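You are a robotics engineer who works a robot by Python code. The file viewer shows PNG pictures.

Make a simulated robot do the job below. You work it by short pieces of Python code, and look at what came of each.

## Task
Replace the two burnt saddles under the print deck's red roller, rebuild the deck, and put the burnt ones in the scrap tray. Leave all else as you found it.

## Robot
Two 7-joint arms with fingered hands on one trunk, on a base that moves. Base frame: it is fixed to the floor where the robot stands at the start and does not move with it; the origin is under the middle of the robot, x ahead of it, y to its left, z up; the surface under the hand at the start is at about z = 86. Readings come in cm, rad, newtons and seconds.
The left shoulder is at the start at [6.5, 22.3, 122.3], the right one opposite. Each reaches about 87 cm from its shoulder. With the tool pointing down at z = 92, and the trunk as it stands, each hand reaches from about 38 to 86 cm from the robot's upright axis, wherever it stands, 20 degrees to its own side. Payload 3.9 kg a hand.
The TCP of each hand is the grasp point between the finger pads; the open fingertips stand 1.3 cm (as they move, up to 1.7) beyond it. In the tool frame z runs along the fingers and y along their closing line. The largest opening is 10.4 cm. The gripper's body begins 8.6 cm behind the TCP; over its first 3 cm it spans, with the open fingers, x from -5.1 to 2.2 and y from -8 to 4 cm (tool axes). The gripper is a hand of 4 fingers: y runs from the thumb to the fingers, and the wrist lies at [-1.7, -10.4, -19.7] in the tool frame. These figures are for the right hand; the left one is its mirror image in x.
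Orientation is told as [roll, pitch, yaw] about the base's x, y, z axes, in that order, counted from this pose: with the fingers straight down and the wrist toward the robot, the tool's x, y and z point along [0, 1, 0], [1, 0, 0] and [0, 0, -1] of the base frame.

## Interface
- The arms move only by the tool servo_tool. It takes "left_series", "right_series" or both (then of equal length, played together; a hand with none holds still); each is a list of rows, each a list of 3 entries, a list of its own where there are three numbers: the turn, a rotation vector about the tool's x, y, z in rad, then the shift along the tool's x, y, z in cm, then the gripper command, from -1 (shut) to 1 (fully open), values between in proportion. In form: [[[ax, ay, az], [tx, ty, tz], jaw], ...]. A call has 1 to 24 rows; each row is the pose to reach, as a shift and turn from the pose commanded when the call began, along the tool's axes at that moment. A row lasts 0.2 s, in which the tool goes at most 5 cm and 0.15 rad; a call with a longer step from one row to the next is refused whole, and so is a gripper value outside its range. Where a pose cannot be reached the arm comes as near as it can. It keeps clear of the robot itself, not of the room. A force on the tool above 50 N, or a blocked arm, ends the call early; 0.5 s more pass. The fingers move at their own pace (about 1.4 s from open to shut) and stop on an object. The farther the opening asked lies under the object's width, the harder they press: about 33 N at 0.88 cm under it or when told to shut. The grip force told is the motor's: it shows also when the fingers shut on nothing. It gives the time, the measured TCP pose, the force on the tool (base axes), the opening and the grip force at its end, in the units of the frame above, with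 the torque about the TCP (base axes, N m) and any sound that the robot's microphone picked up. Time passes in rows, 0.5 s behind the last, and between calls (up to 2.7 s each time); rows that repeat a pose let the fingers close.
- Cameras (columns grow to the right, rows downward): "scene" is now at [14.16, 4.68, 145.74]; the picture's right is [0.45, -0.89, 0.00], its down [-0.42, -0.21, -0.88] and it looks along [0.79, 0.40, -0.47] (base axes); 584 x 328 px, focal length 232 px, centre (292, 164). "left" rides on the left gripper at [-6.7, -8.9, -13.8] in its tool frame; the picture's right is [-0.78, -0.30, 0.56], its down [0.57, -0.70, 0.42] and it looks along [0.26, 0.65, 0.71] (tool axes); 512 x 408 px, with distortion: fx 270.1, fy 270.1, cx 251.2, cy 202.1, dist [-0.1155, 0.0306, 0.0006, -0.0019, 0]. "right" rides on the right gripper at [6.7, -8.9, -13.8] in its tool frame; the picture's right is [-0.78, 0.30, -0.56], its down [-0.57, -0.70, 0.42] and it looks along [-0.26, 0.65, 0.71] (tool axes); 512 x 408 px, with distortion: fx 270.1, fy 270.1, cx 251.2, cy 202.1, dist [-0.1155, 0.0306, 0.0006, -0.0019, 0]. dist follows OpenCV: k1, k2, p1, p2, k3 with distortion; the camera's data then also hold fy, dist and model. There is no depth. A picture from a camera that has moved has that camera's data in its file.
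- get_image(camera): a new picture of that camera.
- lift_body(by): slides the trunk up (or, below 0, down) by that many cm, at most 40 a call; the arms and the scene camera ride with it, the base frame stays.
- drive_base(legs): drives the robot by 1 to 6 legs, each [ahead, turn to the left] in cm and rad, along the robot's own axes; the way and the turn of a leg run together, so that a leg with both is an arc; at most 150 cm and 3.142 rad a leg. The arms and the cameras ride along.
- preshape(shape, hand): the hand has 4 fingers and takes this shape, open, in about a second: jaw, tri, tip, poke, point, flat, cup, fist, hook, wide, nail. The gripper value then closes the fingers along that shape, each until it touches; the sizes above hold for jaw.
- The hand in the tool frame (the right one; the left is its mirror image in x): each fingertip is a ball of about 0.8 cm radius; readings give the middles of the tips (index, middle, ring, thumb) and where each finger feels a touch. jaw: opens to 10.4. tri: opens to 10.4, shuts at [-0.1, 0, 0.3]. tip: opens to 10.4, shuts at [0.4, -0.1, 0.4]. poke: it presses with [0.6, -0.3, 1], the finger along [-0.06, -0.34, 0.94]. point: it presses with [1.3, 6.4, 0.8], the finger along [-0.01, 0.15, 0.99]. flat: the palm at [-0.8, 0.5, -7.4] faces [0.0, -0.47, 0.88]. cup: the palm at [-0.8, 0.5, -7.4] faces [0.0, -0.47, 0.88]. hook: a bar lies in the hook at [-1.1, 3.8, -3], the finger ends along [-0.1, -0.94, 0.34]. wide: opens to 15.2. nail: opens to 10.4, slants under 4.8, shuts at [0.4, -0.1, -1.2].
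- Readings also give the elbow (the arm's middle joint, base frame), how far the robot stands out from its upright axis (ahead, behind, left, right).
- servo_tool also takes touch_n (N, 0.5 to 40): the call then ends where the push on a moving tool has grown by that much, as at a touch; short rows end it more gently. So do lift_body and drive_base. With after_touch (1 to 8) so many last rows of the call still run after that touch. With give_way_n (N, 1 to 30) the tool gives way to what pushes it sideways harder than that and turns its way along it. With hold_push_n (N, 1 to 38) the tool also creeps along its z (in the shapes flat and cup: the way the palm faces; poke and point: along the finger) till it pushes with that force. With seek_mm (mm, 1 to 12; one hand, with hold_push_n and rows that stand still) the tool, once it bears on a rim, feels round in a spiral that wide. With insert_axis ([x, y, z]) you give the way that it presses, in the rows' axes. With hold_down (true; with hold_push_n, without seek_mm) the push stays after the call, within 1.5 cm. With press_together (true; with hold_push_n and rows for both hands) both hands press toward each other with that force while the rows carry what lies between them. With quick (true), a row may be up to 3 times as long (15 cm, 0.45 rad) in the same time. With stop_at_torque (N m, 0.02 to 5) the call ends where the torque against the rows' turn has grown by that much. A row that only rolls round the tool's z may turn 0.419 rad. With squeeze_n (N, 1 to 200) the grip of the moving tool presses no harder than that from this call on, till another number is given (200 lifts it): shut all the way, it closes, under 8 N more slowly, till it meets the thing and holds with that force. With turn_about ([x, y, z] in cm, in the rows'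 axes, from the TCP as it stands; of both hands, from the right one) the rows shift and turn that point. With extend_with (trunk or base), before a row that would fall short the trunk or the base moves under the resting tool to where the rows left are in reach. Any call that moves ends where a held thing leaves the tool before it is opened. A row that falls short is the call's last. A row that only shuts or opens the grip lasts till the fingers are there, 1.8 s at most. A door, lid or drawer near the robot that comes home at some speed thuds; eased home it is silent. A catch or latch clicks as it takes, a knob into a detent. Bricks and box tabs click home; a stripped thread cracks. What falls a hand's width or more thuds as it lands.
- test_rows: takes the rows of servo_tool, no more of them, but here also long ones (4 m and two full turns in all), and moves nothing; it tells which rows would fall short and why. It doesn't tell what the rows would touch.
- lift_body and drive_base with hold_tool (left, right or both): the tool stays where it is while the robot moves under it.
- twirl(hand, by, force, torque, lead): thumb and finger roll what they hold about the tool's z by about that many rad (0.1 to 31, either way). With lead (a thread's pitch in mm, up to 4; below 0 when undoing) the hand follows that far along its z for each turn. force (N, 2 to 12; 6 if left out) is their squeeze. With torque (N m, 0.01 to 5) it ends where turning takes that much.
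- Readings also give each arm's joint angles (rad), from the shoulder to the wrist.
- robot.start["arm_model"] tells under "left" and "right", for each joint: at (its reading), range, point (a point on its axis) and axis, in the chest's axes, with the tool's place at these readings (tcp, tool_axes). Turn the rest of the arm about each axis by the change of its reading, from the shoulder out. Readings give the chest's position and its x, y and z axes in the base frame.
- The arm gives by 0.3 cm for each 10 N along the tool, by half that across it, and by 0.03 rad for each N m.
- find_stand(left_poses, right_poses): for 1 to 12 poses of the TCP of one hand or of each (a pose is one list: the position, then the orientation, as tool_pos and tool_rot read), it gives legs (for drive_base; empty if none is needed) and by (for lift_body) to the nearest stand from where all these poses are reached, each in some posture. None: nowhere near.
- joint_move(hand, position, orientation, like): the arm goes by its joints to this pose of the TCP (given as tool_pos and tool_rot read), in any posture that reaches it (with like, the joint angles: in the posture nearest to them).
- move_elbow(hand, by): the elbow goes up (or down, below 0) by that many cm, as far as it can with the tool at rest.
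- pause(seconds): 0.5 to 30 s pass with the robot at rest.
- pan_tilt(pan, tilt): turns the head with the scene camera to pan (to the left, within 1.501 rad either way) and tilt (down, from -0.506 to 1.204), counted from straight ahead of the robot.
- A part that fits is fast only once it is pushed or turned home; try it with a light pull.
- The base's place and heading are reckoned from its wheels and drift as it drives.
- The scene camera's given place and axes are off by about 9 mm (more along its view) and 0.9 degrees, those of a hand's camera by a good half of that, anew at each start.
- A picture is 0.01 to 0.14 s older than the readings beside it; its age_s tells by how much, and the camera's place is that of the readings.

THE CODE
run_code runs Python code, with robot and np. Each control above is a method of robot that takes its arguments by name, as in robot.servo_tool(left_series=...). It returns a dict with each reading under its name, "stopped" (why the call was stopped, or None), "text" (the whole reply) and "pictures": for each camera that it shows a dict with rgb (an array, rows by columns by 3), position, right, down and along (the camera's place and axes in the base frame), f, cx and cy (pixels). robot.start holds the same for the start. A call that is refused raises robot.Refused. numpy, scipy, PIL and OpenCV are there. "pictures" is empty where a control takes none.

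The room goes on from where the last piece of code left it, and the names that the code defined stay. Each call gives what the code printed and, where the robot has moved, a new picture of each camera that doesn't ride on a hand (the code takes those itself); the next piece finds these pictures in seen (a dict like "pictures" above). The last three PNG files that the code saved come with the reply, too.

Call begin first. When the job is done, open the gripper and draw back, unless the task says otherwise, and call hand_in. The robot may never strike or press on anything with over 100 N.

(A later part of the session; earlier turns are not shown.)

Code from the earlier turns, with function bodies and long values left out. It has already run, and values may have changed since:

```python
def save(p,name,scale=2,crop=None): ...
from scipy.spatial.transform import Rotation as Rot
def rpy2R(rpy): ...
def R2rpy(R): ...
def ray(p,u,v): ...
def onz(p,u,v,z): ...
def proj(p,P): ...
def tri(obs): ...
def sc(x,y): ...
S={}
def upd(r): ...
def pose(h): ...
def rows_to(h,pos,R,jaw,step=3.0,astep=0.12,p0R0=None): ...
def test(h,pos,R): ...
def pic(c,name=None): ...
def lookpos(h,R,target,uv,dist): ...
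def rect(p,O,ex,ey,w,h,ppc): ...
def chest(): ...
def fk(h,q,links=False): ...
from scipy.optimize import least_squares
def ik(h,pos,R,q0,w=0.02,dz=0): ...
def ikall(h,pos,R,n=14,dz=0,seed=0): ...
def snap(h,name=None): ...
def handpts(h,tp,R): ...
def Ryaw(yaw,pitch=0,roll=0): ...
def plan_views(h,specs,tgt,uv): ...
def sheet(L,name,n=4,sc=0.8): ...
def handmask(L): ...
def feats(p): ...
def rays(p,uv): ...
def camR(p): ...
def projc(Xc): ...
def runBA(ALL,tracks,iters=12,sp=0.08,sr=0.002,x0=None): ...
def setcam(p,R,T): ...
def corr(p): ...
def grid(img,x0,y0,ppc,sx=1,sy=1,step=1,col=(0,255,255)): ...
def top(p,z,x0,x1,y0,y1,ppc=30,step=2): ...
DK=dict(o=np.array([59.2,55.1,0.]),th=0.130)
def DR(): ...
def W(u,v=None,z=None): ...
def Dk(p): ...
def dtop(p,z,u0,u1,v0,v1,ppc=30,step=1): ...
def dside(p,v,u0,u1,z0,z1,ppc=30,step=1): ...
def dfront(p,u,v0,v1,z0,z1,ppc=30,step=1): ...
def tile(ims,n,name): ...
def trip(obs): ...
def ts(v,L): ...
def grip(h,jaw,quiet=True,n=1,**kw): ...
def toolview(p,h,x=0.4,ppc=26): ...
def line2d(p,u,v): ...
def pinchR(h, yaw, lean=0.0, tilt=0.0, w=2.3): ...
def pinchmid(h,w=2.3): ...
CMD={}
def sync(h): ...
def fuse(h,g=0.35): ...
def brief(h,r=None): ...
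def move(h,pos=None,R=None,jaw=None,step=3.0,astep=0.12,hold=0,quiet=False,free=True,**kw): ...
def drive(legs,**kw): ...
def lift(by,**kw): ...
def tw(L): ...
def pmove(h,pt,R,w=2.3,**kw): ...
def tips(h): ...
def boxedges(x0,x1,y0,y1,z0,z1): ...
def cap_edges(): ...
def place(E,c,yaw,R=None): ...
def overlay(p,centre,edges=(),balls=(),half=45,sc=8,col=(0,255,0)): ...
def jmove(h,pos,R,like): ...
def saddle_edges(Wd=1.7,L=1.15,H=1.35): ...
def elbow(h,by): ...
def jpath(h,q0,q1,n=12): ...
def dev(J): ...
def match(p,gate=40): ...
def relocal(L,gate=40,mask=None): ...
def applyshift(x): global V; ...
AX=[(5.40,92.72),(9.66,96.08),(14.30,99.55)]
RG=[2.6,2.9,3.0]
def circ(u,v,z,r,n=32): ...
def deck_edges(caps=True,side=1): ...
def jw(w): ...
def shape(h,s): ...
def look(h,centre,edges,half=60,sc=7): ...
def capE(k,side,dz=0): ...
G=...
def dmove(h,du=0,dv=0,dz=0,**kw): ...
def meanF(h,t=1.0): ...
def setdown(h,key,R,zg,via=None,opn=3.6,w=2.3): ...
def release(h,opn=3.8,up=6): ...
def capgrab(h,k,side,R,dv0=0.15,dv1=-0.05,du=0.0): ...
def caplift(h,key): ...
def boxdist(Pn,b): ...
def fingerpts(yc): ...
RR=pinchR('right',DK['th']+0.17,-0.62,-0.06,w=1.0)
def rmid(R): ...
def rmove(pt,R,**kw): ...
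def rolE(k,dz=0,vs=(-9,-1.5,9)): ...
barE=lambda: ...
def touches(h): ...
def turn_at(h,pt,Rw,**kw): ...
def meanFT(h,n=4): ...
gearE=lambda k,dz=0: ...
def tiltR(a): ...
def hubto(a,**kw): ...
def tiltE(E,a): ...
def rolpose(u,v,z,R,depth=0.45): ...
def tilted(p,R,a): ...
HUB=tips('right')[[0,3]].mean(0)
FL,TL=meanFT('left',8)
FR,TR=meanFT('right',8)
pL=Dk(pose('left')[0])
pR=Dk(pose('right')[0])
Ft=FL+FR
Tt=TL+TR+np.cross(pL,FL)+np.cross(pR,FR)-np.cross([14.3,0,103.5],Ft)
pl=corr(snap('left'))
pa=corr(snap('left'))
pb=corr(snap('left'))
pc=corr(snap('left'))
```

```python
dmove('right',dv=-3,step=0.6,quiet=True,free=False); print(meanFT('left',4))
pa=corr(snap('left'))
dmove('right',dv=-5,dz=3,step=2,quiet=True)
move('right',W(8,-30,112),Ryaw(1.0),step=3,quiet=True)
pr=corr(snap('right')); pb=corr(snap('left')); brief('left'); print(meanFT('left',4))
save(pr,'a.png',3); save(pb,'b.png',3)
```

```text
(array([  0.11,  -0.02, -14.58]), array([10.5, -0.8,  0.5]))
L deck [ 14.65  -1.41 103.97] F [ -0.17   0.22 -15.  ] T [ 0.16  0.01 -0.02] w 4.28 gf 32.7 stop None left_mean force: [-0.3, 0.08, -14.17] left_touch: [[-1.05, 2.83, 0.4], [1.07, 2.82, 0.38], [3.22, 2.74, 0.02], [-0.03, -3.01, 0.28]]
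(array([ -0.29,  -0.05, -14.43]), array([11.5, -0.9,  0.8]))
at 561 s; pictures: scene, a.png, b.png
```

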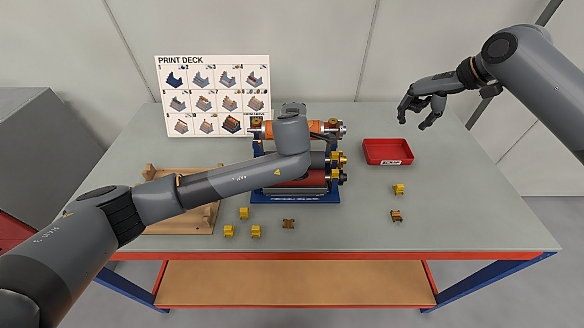

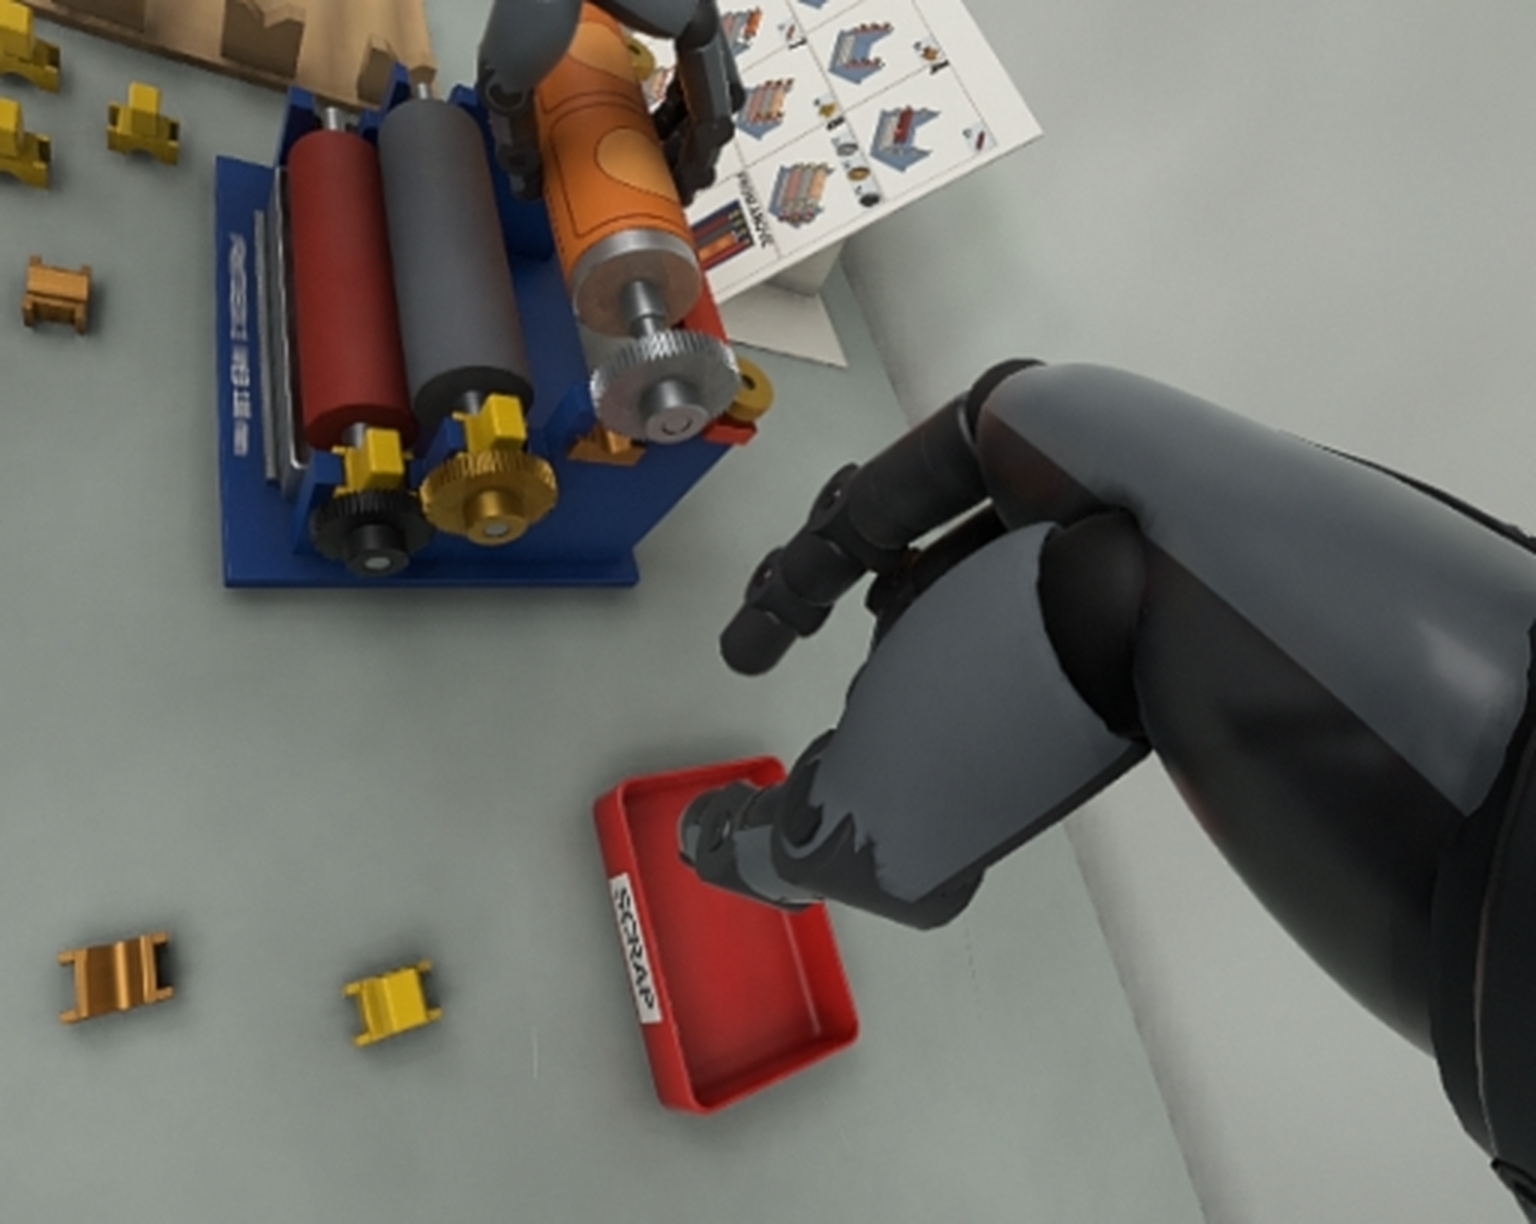

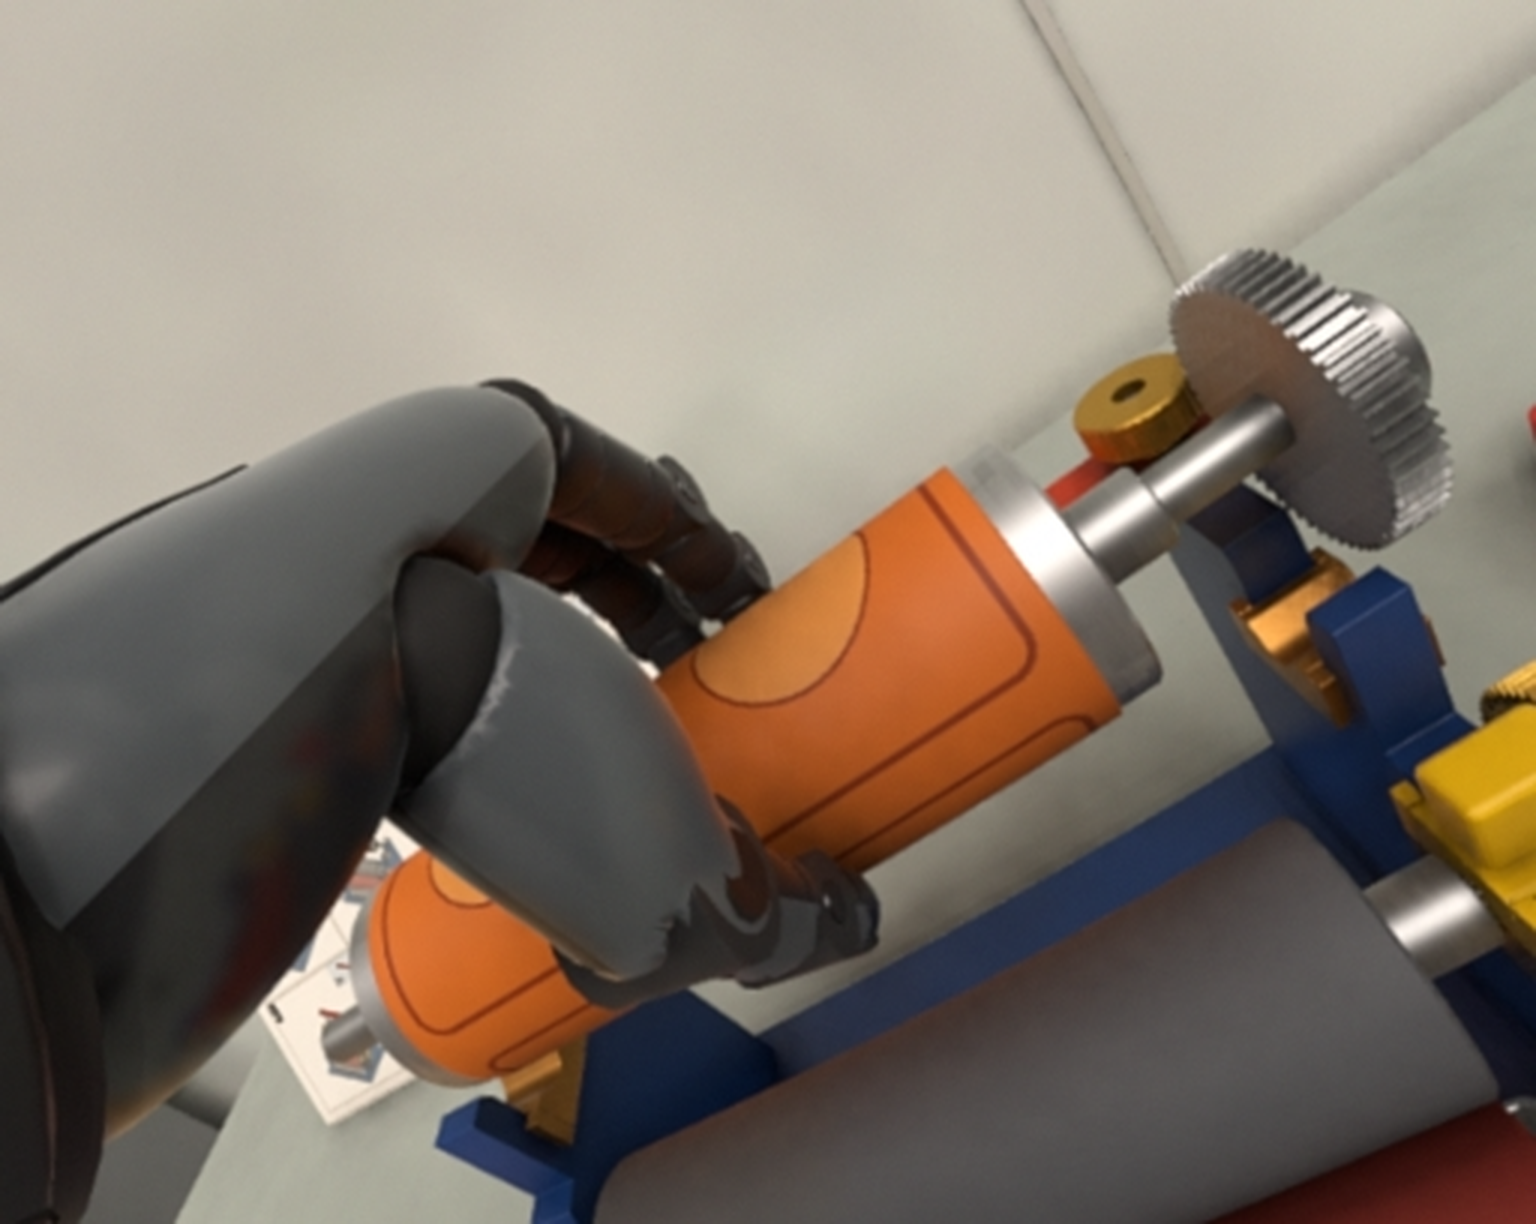

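```python
def px3(x,y,s=3): return np.array([(x+0.5)/s-0.5,(y+0.5)/s-0.5])
def roller_edges(C,d,k):
    e1=np.cross(d,[0,0,1.]); e1/=np.linalg.norm(e1); e2=np.cross(d,e1); E=[]; t=np.linspace(0,2*np.pi,33)
    for s,r in [(-15.7,1.15),(-14.5,RG[k]),(-13.45,RG[k]),(-13.45,0.6),(-10.8,0.9),(-9,RB[k]),(9,RB[k]),(10.8,0.9),(13.5,0.6)]:
        Q=[C+s*d+r*(np.cos(a)*e1+np.sin(a)*e2) for a in t]; E+=list(zip(Q,Q[1:]))
    return E
RB=[2.5,2.8,2.8]; RG=[2.6,2.92,3.05]
def fitroller(obs,C0,d0,prior=None):
    def un(x): d=d0+x[3]*DR()[:,0]+x[4]*np.array([0,0,1.]); return C0+x[:3],d/np.linalg.norm(d)
    def f(x):
        C,d=un(x); out=[proj(p,C+s*d)[0]-uv for p,s,uv in obs]
        if prior is not None:
            q=prior-C; out.append((q-d*(q@d))/0.15)
        return np.concatenate(out)
    s=least_squares(f,np.zeros(5)); C,d=un(s.x); print('centre',Dk(C),'dir',(d@DR()).round(3),'res',s.fun); return C,d
T_=np.array([W(t) for t in touches('left')]); gc=(T_[[0,1]].mean(0)+T_[3])/2
C,d=fitroller([(pr,-15.7,px3(678,422)),(pb,-13.45,px3(1274,424)),(pb,13.5,px3(340,1040))],W(14.3,0,104),DR()[:,1],gc)
print(Dk(gc))
tile([overlay(pb,W(14,-3,104),roller_edges(C,d,2),half=230,sc=2),overlay(pr,W(14,-8,104),roller_edges(C,d,2),half=100,sc=4)],2,'a.png')
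```

```text
centre [ 14.39   0.67 103.87] dir [-0.01  1.    0.01] res [-0.68  0.65 -0.5  -0.35  0.01 -0.16  0.71  0.1   0.44]
[ 14.52  -0.93 103.92]
at 561 s; pictures: a.png
```

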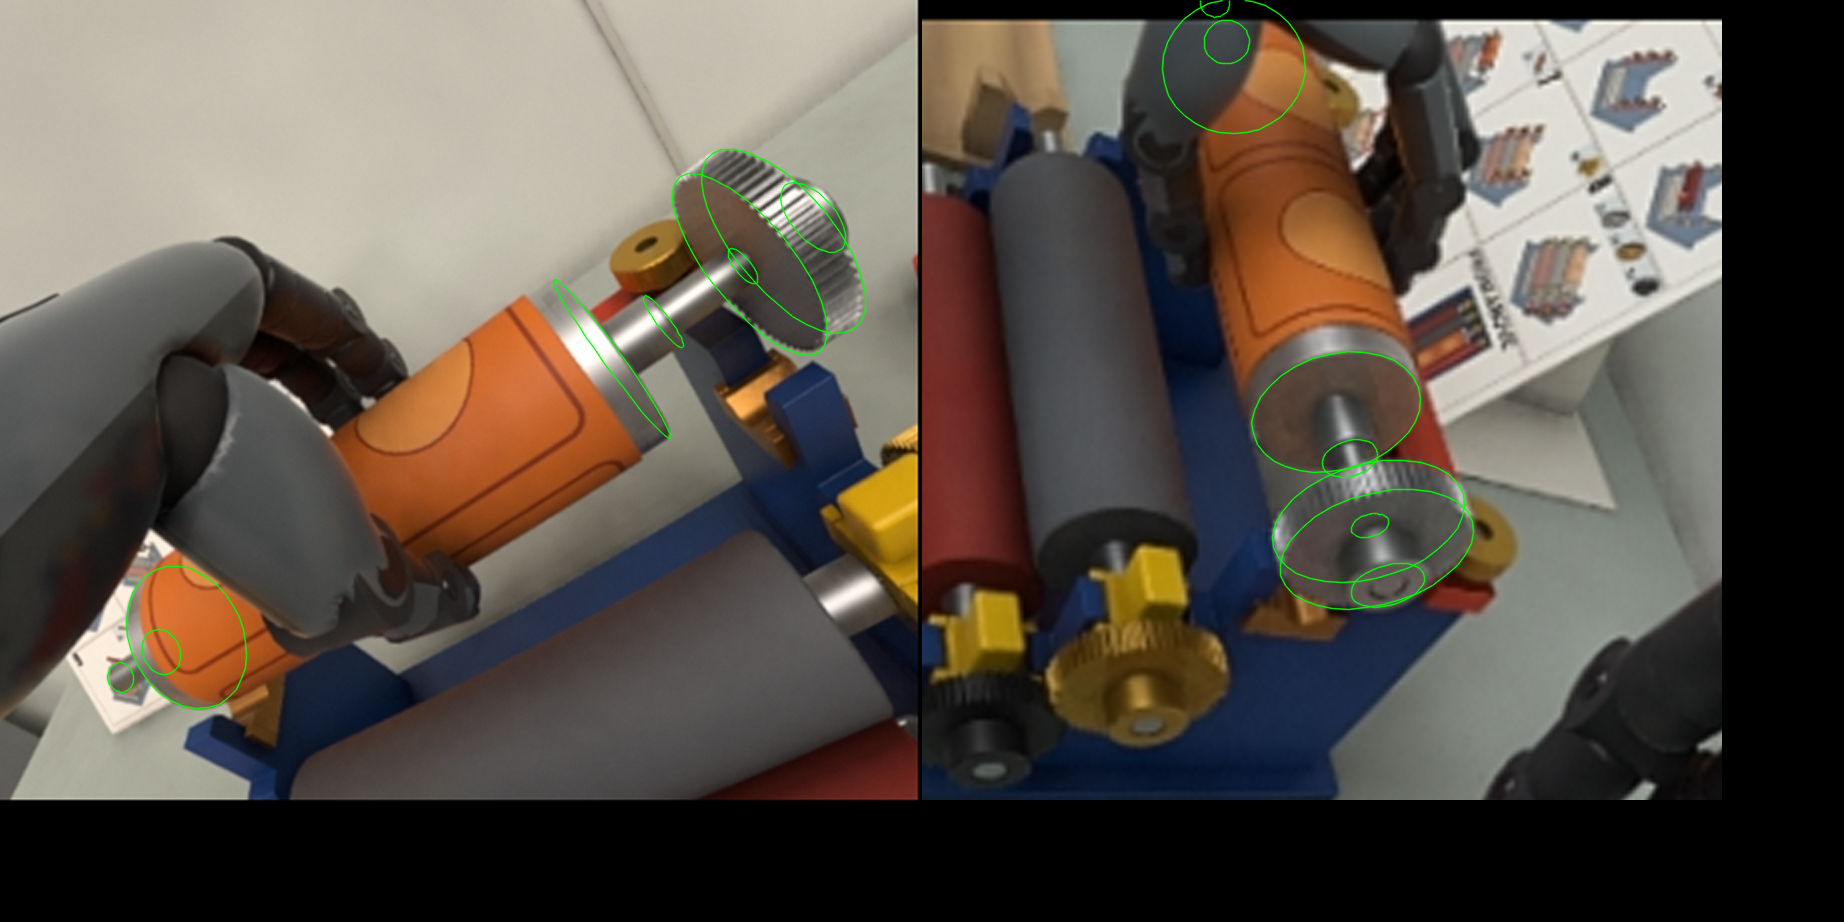

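```python
HOLD={}
def sethold(C,d):
    p,R=pose('left'); pc,Rc=CMD['left']
    HOLD['m']=(R.T@(C-p),R.T@d); HOLD['c']=(Rc.T@(C-pc),Rc.T@d)
def held(kind='m'):
    p,R=pose('left') if kind=='m' else CMD['left']; a,b=HOLD[kind]; return p+R@a,R@b
def rolto(u,v,z,d=None,**kw):
    C,d0=held('c'); d=DR()[:,1] if d is None else d
    ax=np.cross(d0,d); Rw=Rot.from_rotvec(ax/np.linalg.norm(ax+1e-12)*np.arcsin(np.linalg.norm(ax))).as_matrix()
    p,R=CMD['left']; q=kw.pop('quiet',False)
    r=move('left',W(u,v,z)+Rw@(p-C),Rw@R,free=False,quiet=True,**kw)
    Cm,dm=held(); print('roller',Dk(Cm),(dm@DR()).round(3),'F',np.array(S['left_ft_force'])@DR(),'T',np.array(S['left_wrist_torque'])@DR(),'w',S['left_grip_width'],'gf',S['left_grip_force'],(r['stopped'] or '')[:70],[l for l in r['text'].split('\n') if 'heard' in l or 'reach' in l])
    return r
sethold(C,d)
RACK=[-5.97,2.45,10.9]; RV=37.0; RZ=90.65
rolto(14.0,0.5,110.5,step=0.8)
rolto(10.9,18,110.5,step=1.5)
rolto(10.9,RV,108,step=1.5); print(S['left_joint angles'],Dk(S['left_elbow']))
rolto(10.9,RV,94,step=1.2,hold=2); print(S['left_joint angles'],Dk(S['left_elbow']))
def rack_edges():
    E=[]
    for uc in RACK:
        for v in (24.2,25.8,48.2,49.8):
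            Q=[W(uc+a,v,b) for a,b in [(-2.2,87),(-2.2,91),(-1.2,91),(0,89.8),(1.2,91),(2.2,91),(2.2,87)]]; E+=list(zip(Q,Q[1:]))
    return E
pl=corr(snap('left'))
tile([overlay(pl,held()[0]+W(0,-3,0)-W(0,0,0),roller_edges(*held(),2)+rack_edges(),half=230,sc=3)],1,'a.png')
```

```text
roller [ 13.77   0.57 110.92] [-0.01  1.   -0.  ] F [  0.24   1.08 -13.8 ] T [ 0.06 -0.01 -0.01] w 4.27 gf 32.9  []
roller [ 10.77  17.89 110.85] [-0.01  1.   -0.  ] F [ -0.24  -0.27 -14.8 ] T [ 0.11  0.03 -0.02] w 4.27 gf 33.2  []
roller [ 10.66  36.94 108.34] [-0.01  1.   -0.  ] F [ -0.38   0.15 -14.2 ] T [0.09 0.04 0.02] w 4.27 gf 33.0  []
[0.281, 1.433, -0.538, 2.023, 0.368, -0.627, 1.194] [-39.17  51.77 124.1 ]
roller [10.83 36.75 94.25] [-0.01  1.   -0.  ] F [  0.14  -0.52 -14.3 ] T [ 0.06  0.01 -0.01] w 4.26 gf 33.4  []
[0.157, 1.068, -0.583, 1.747, -0.019, -0.482, 1.208] [-39.54  48.   113.98]
Traceback (most recent call last):
  File "code95", line 28, in <module>
    tile([overlay(pl,held()[0]+W(0,-3,0)-W(0,0,0),roller_edges(*held(),2)+rack_edges(),half=230,sc=3)],1,'a.png')
          ~~~~~~~^^^^^^^^^^^^^^^^^^^^^^^^^^^^^^^^^^^^^^^^^^^^^^^^^^^^^^^^^^^^^^^^^^^^^^^^^^^^^^^^^^^^
  File "code38", line 26, in overlay
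    q=f([a,b]); cv2.line(img,tuple(np.round(q[0]).astype(int).tolist()),tuple(np.round(q[1]).astype(int).tolist()),col,1,cv2.LINE_AA)
                ~~~~~~~~^^^^^^^^^^^^^^^^^^^^^^^^^^^^^^^^^^^^^^^^^^^^^^^^^^^^^^^^^^^^^^^^^^^^^^^^^^^^^^^^^^^^^^^^^^^^^^^^^^^^^^^^^^^^^
cv2.error: OpenCV(4.12.0) :-1: error: (-5:Bad argument) in function 'line'
> Overload resolution failed:
>  - Can't parse 'pt2'. Sequence item with index 0 has a wrong type
>  - Can't parse 'pt2'. Sequence item with index 0 has a wrong type
at 574 s; pictures: scene
```

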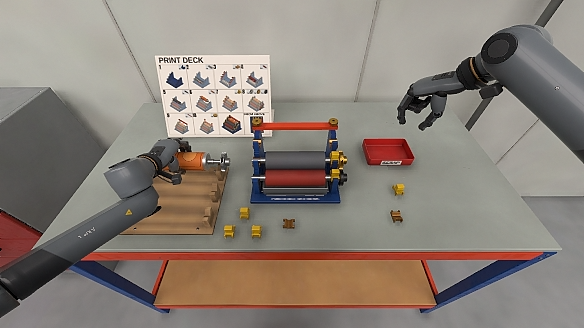

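```python
_ov=overlay
def overlay(p,centre,edges=(),balls=(),**kw):
    def ok(q):
        d=np.array(q)-p['position']; return d@p['along']>0.5*np.linalg.norm(d)
    return _ov(p,centre,[(a,b) for a,b in edges if ok(a) and ok(b)],balls,**kw)
tile([overlay(pl,held()[0]+DR()@[0,-3,0],roller_edges(*held(),2)+rack_edges(),half=230,sc=3)],1,'a.png')
```

```text
at 574 s; pictures: a.png
```

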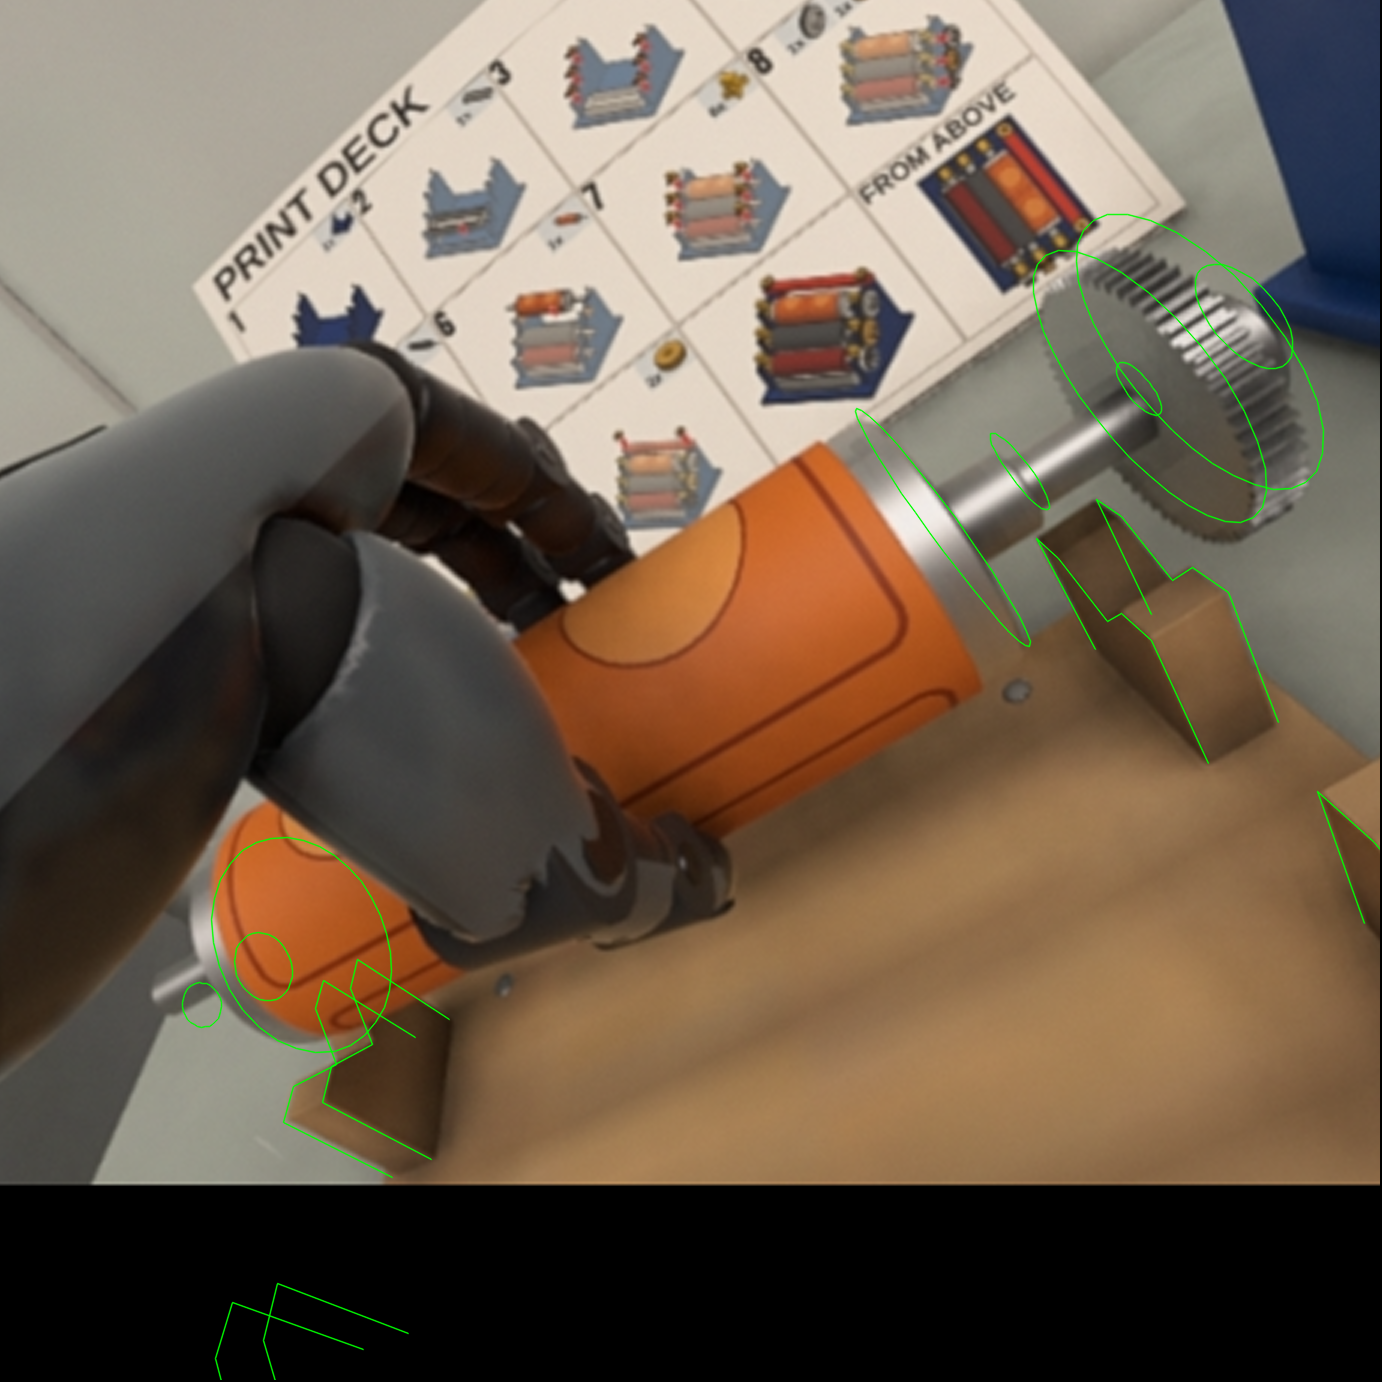

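```python
def ovpx(p,centre,half,sc):
    u,v=proj(p,centre)[0]; x0=int(u-half);y0=int(v-half)
    return lambda x,y: np.array([(x+0.5)/sc+x0-0.5,(y+0.5)/sc+y0-0.5])
cv_=ovpx(pl,held()[0]+DR()@[0,-3,0],230,3)
def gcentre():
    T_=[W(t) for t in touches('left') if t is not None]; T_=np.array(T_); return (T_[[0,1]].mean(0)+T_[-1])/2
gc=gcentre()+DR()@[-0.1,0,0]
C,d=fitroller([(pl,-13.45,cv_(1142,412)),(pl,13.5,cv_(168,998)),(pl,-10.8,cv_(1016,489))],*held(),gc)
pl2=corr(snap('left'))
tile([overlay(pl2,C+DR()@[0,-3,0],roller_edges(C,d,2),half=230,sc=3)],1,'a.png')
```

```text
centre [10.75 36.88 94.46] dir [-0.02  1.    0.05] res [-1.18  0.27  0.27 -0.21  1.09 -0.11  0.95  0.17 -0.63]
at 575 s; pictures: scene, a.png
```

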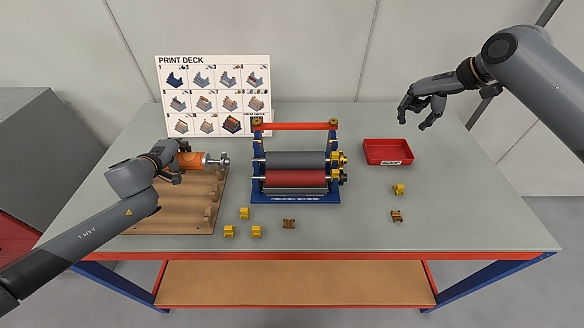

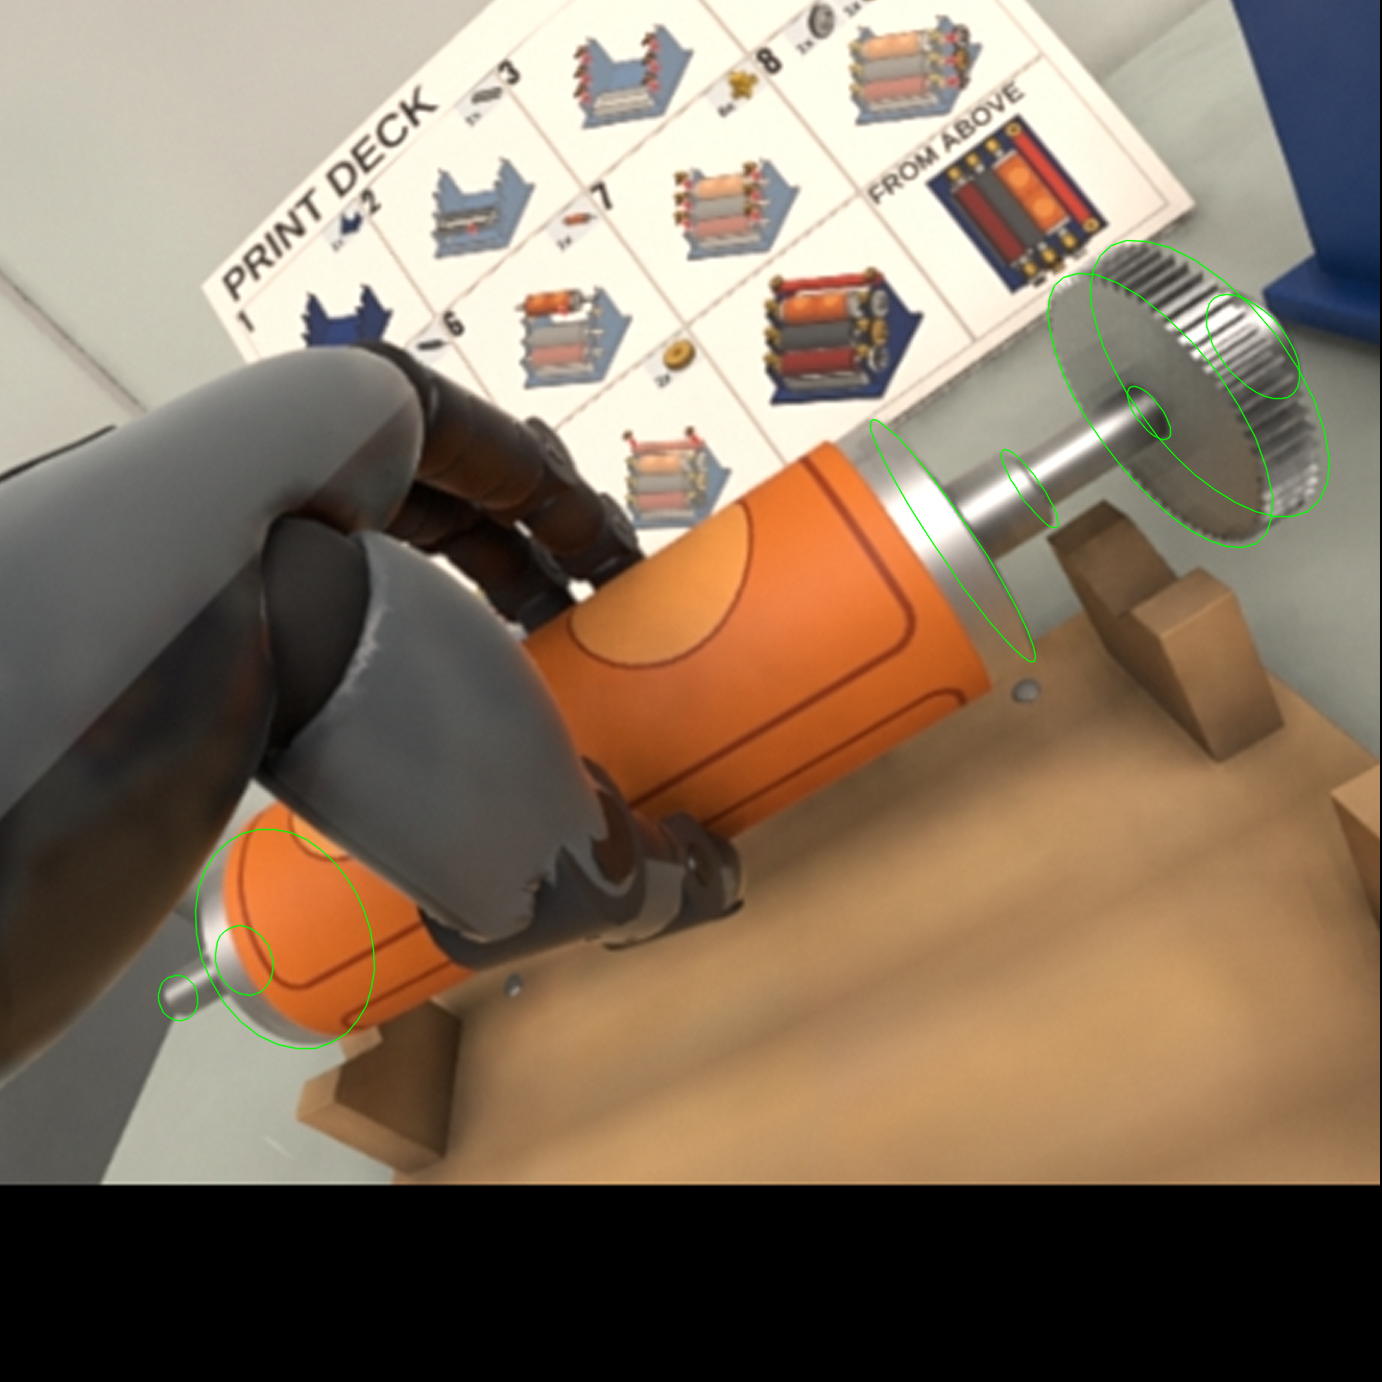

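```python
sethold(C,d)
rolto(10.9,RV,92.3,step=0.5,hold=1)
def rol_lower(u,v,z,Wt,zmin=-0.9):
    r=rolto(u,v,z+zmin,step=0.12,touch_n=Wt*0.85)
    Fm=meanF('left'); print('F',Fm)
    for i in range(4):
        if Fm[2]>-1.2: break
        dmove('left',dz=max(-0.3,Fm[2]*0.028),step=0.1,free=False,quiet=True); Fm=meanF('left'); print('F',Fm,Dk(held()[0]))
    return Fm
rol_lower(10.9,RV,RZ,14.5)
pl=corr(snap('left')); brief('left')
tile([overlay(pl,W(10.9,RV-3,RZ),roller_edges(W(10.9,RV,RZ),DR()[:,1],2),half=230,sc=3)],1,'a.png')
```

```text
roller [10.73 37.21 92.16] [ 0.  1. -0.] F [ -0.01  -0.1  -14.1 ] T [0.13 0.02 0.01] w 4.25 gf 32.6  []
roller [10.75 37.18 90.6 ] [ 0.01  1.   -0.  ] F [ 3.25  0.19 -9.  ] T [ 0.09 -0.02 -0.01] w 4.33 gf 32.6 stopped in row 22 (left hand): the force on the tool changed by as muc []
F [ 1.95 -0.88 -9.72]
F [ 2.38  0.79 -5.46] [10.75 37.17 90.58]
F [ 2.85  1.   -3.75] [10.75 37.17 90.57]
F [ 2.7   1.46 -2.4 ] [10.74 37.17 90.56]
F [ 2.84  0.61 -0.18] [10.75 37.22 90.53]
L deck [11.03 35.01 90.57] F [3.63 0.04 0.7 ] T [ 0.04  0.02 -0.07] w 4.33 gf 32.8 stop None left_mean force: [2.68, 0.72, 0.12] left_touch: [[-0.93, 2.92, 0.42], [1.08, 2.94, 0.35], [3.24, 2.9, 0.02], [0.0, -2.92, 0.26]]
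at 590 s; pictures: scene, a.png
```

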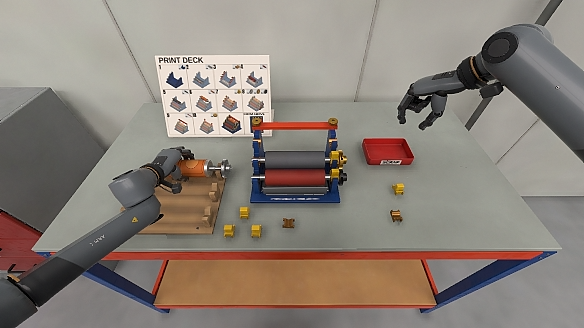

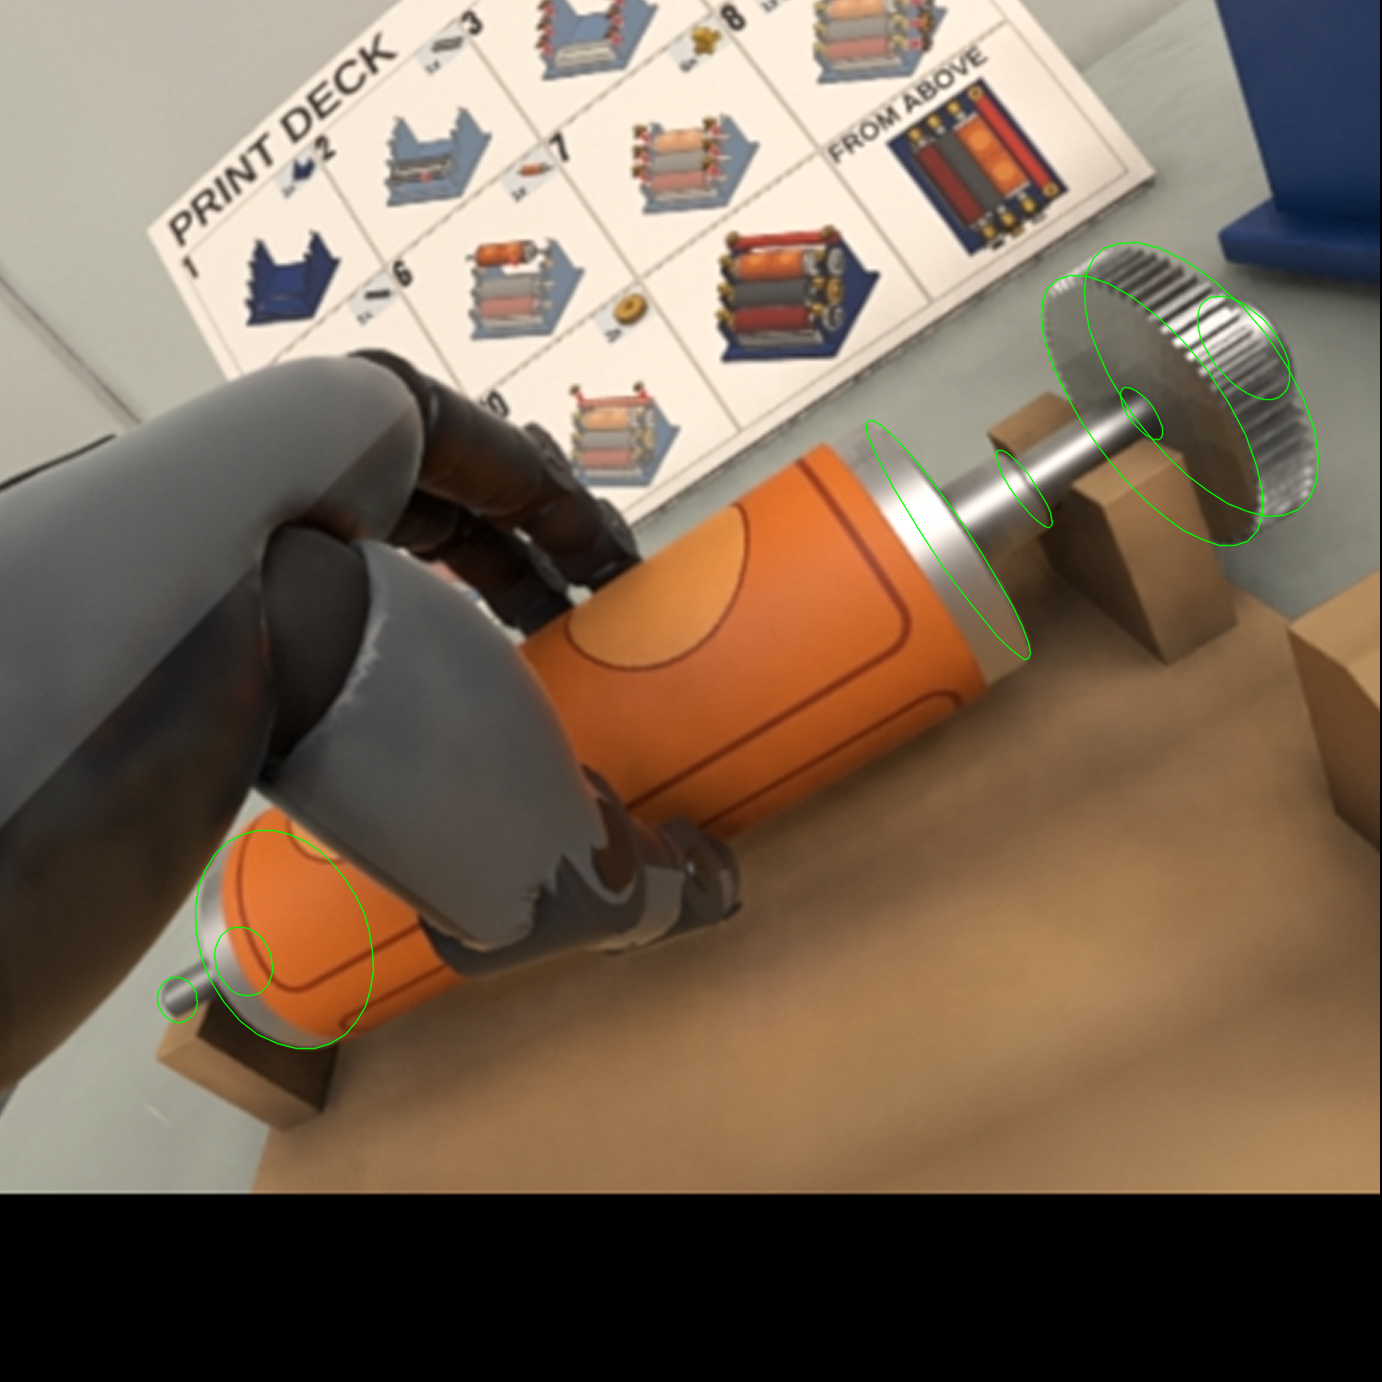

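```python
G[('rack',2)]=pose('left')
grip('left',jw(6.6),n=3); sync('left')
move('left',CMD['left'][0]-CMD['left'][1][:,2]*7,step=0.8,touch_n=4)
dmove('left',dz=10,step=3,quiet=True)
print(test('right',W(9.7,-14,108),RR)[:200])
pmove('right',W(9,-18,110),RR,w=1.0,step=3,jaw=jw(1.6),quiet=True)
u,z=AX[1]
pmove('right',W(u+0.05,-11.0,z+9),RR,w=1.0,step=2,quiet=True)
pmove('right',W(u+0.05,-10.9,z+6.2),RR,w=1.0,step=1,hold=2); print(Dk(tips('right')),S['right_joint angles'])
def wallE(k,side): 
    u,z=AX[k]; return place(boxedges(u+2.19,u+3.3,11.25*side,12.75*side,z+1.5,z+5.0),W(0,0,0),DK['th'])
tile([look('right',W(u,-12,z+4),capE(1,-1)+wallE(1,-1),half=80,sc=6)],1,'a.png')
```

```text
!! off target [ 0.08 -0.2  -0.63] [-0. -0.  0.]
L deck [ 8.27 35.44 96.3 ] F [-0.32 -0.16 -0.3 ] T [ 0.02  0.03 -0.01] w 6.57 gf 0.0 stop None
every row is in reach
right fingertips at the last pose, as now bent (base frame): [[73.3, 42.7, 107.5], [69.5, 43.7, 112.1], [68.9, 42.5, 113.7], [68.7, 41.9, 107.1]]
R deck [  9.57 -10.98 102.11] F [ 0.42 -0.66 -0.2 ] T [0.   0.02 0.  ] w 1.61 gf 0.1 stop None right_mean force: [0.17, -0.04, -0.1]
[[ 11.05 -10.84 102.19]
 [  8.25  -9.43 106.9 ]
 [  7.4  -10.45 108.43]
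 [  7.85 -11.18 102.02]] [0.894, 0.571, -1.154, 1.709, 0.023, -1.798, 1.077]
at 605 s; pictures: scene, a.png
```

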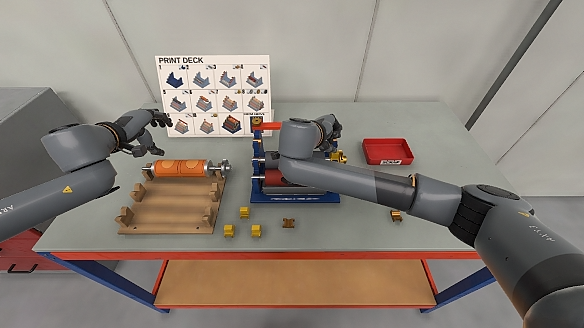

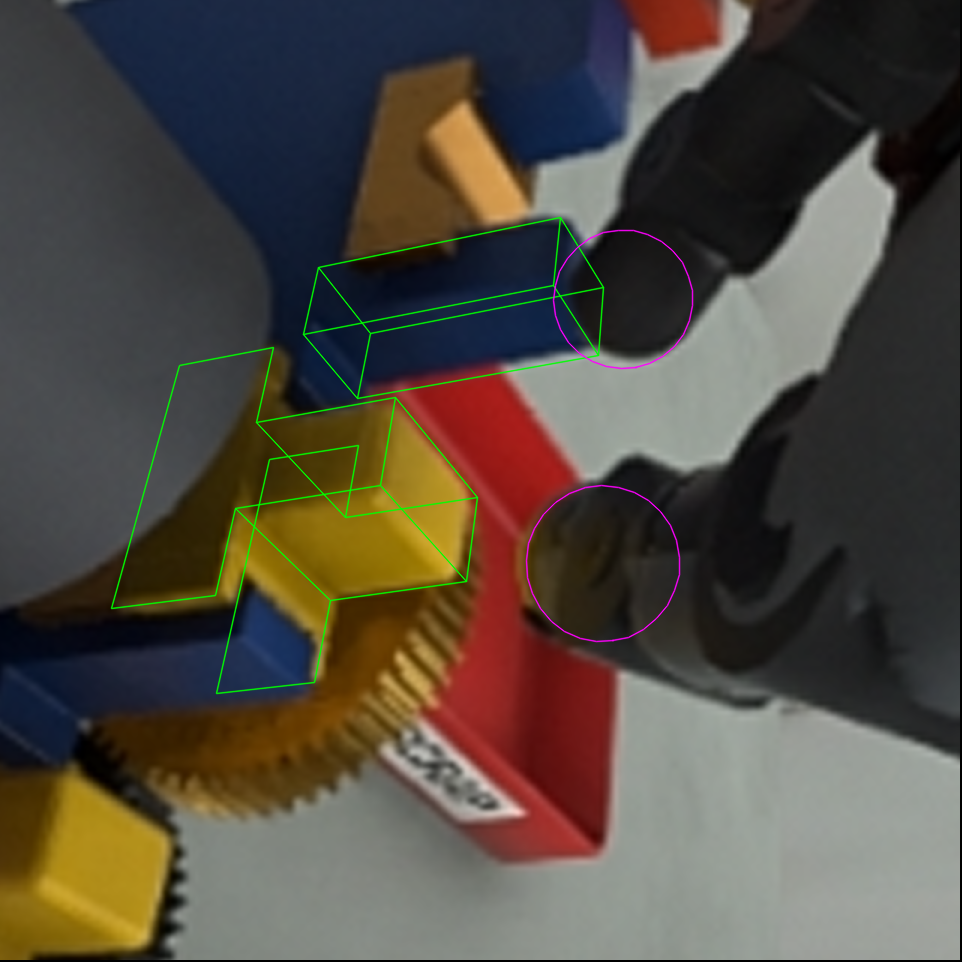

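```python
def capR_enter(k,du=0.1,vm=-11.35):
    u,z=AX[k]
    pmove('right',W(u+du,-10.7,z+5.6),RR,w=1.0,step=0.6,quiet=True)
    r=pmove('right',W(u+du,-10.7,z+2.85),RR,w=1.0,step=0.4,touch_n=3,hold=1); print(Dk(tips('right'))[[0,3]],touches('right'))
    if r['stopped']: return False
    r=pmove('right',W(u+du,vm,z+2.85),RR,w=1.0,step=0.1,touch_n=3,hold=2); print(Dk(tips('right'))[[0,3]],touches('right'))
    return True
capR_enter(1)
tile([look('right',W(u,-12,z+3),capE(1,-1)+wallE(1,-1),half=70,sc=7)],1,'a.png')
```

```text
R deck [  9.92 -10.71  98.89] F [ 0.38 -0.15  0.4 ] T [ 0.03 -0.02 -0.02] w 1.61 gf 0.1 stop None
[[ 11.4  -10.56  98.97]
 [  8.2  -10.91  98.79]] None
R deck [  9.76 -11.25  98.77] F [-0.46  1.17 -0.3 ] T [-0.02  0.    0.04] w 1.44 gf 0.0 stop None right_mean force: [-1.4, 2.14, -0.31] right_touch: [[0.6, 2.25, 0.16], -, -, -]
[[ 11.24 -11.1   98.85]
 [  8.04 -11.45  98.68]] [[11.94, -11.21, 99.36], None, None, None]
at 610 s; pictures: scene, a.png
```

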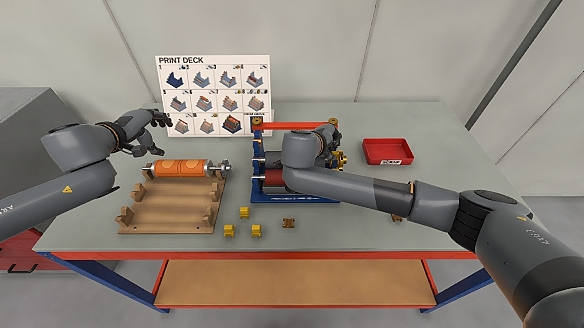

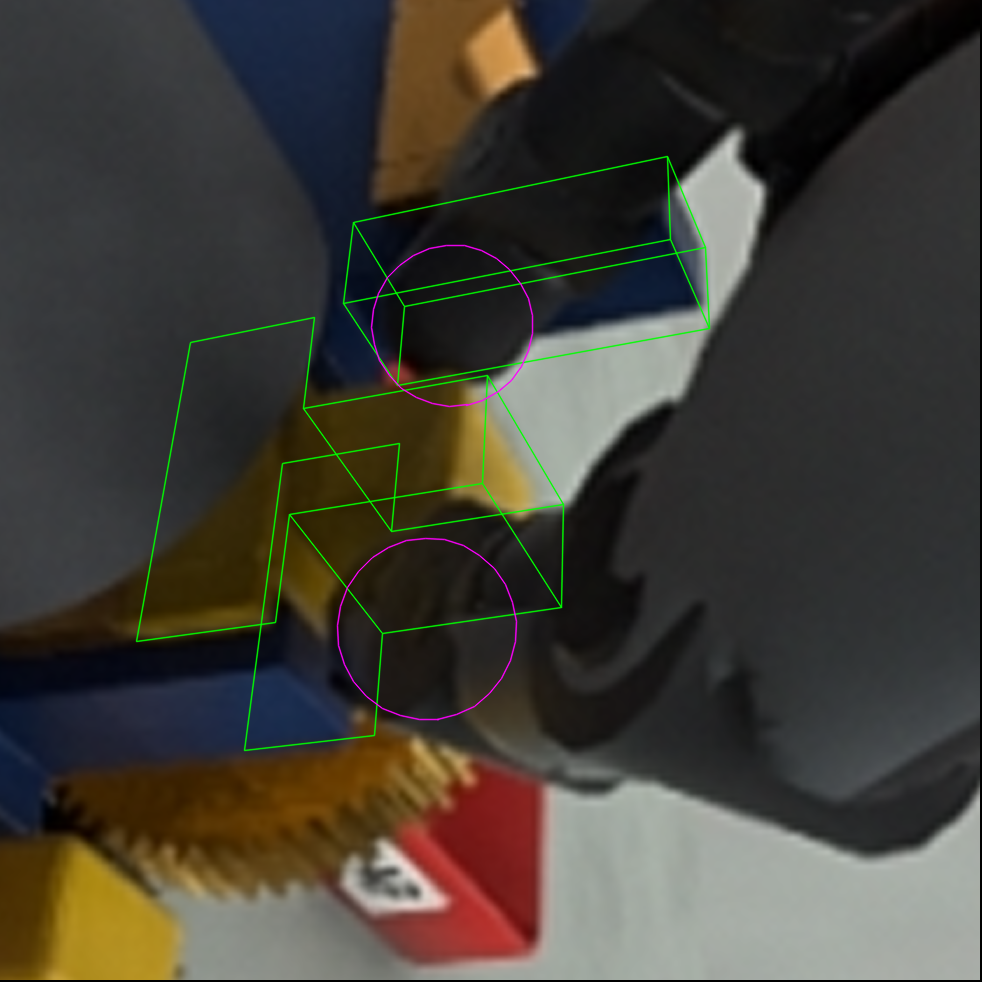

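```python
dmove('right',du=-0.12,dv=-0.08,step=0.1,free=False,jaw=jw(1.2),hold=3,quiet=True)
grip('right',-1,squeeze_n=10,n=5); brief('right'); print(Dk(tips('right'))[[0,3]],touches('right'))
ims=[look('right',W(u,-12,z+2.5),capE(1,-1))]
G[('cap',1,-1)]=(CMD['right'][0].copy(),CMD['right'][1].copy())
r=dmove('right',dz=1.0,step=0.2,touch_n=8,hold=3,free=False); print(touches('right'))
ims.append(look('right',W(u,-12,z+3.5),capE(1,-1,1.0)))
tile(ims,2,'a.png')
```

```text
R deck [  9.8  -11.33  98.94] F [0.68 0.62 0.7 ] T [-0.01 -0.01  0.  ] w 1.03 gf 4.5 stop None right_mean force: [0.05, 0.68, 0.17] right_touch: [[0.7, 0.67, 0.37], -, -, [0.1, -0.61, 0.36]]
[[ 11.15 -11.13  99.01]
 [  8.42 -11.5   98.9 ]] [[10.5, -11.2, 98.94], None, None, [9.14, -11.58, 98.97]]
R deck [  9.67 -11.41  99.89] F [ 0.67 -0.29 -0.2 ] T [-0.01  0.01 -0.01] w 0.88 gf 4.5 stop None heard: pop right_mean force: [0.01, -0.06, -0.37] right_touch: [[0.6, 0.72, 0.39], -, -, [0.11, -0.65, 0.33]]
[[10.4, -11.37, 99.94], None, None, [8.97, -11.62, 99.93]]
at 616 s; pictures: scene, a.png
```

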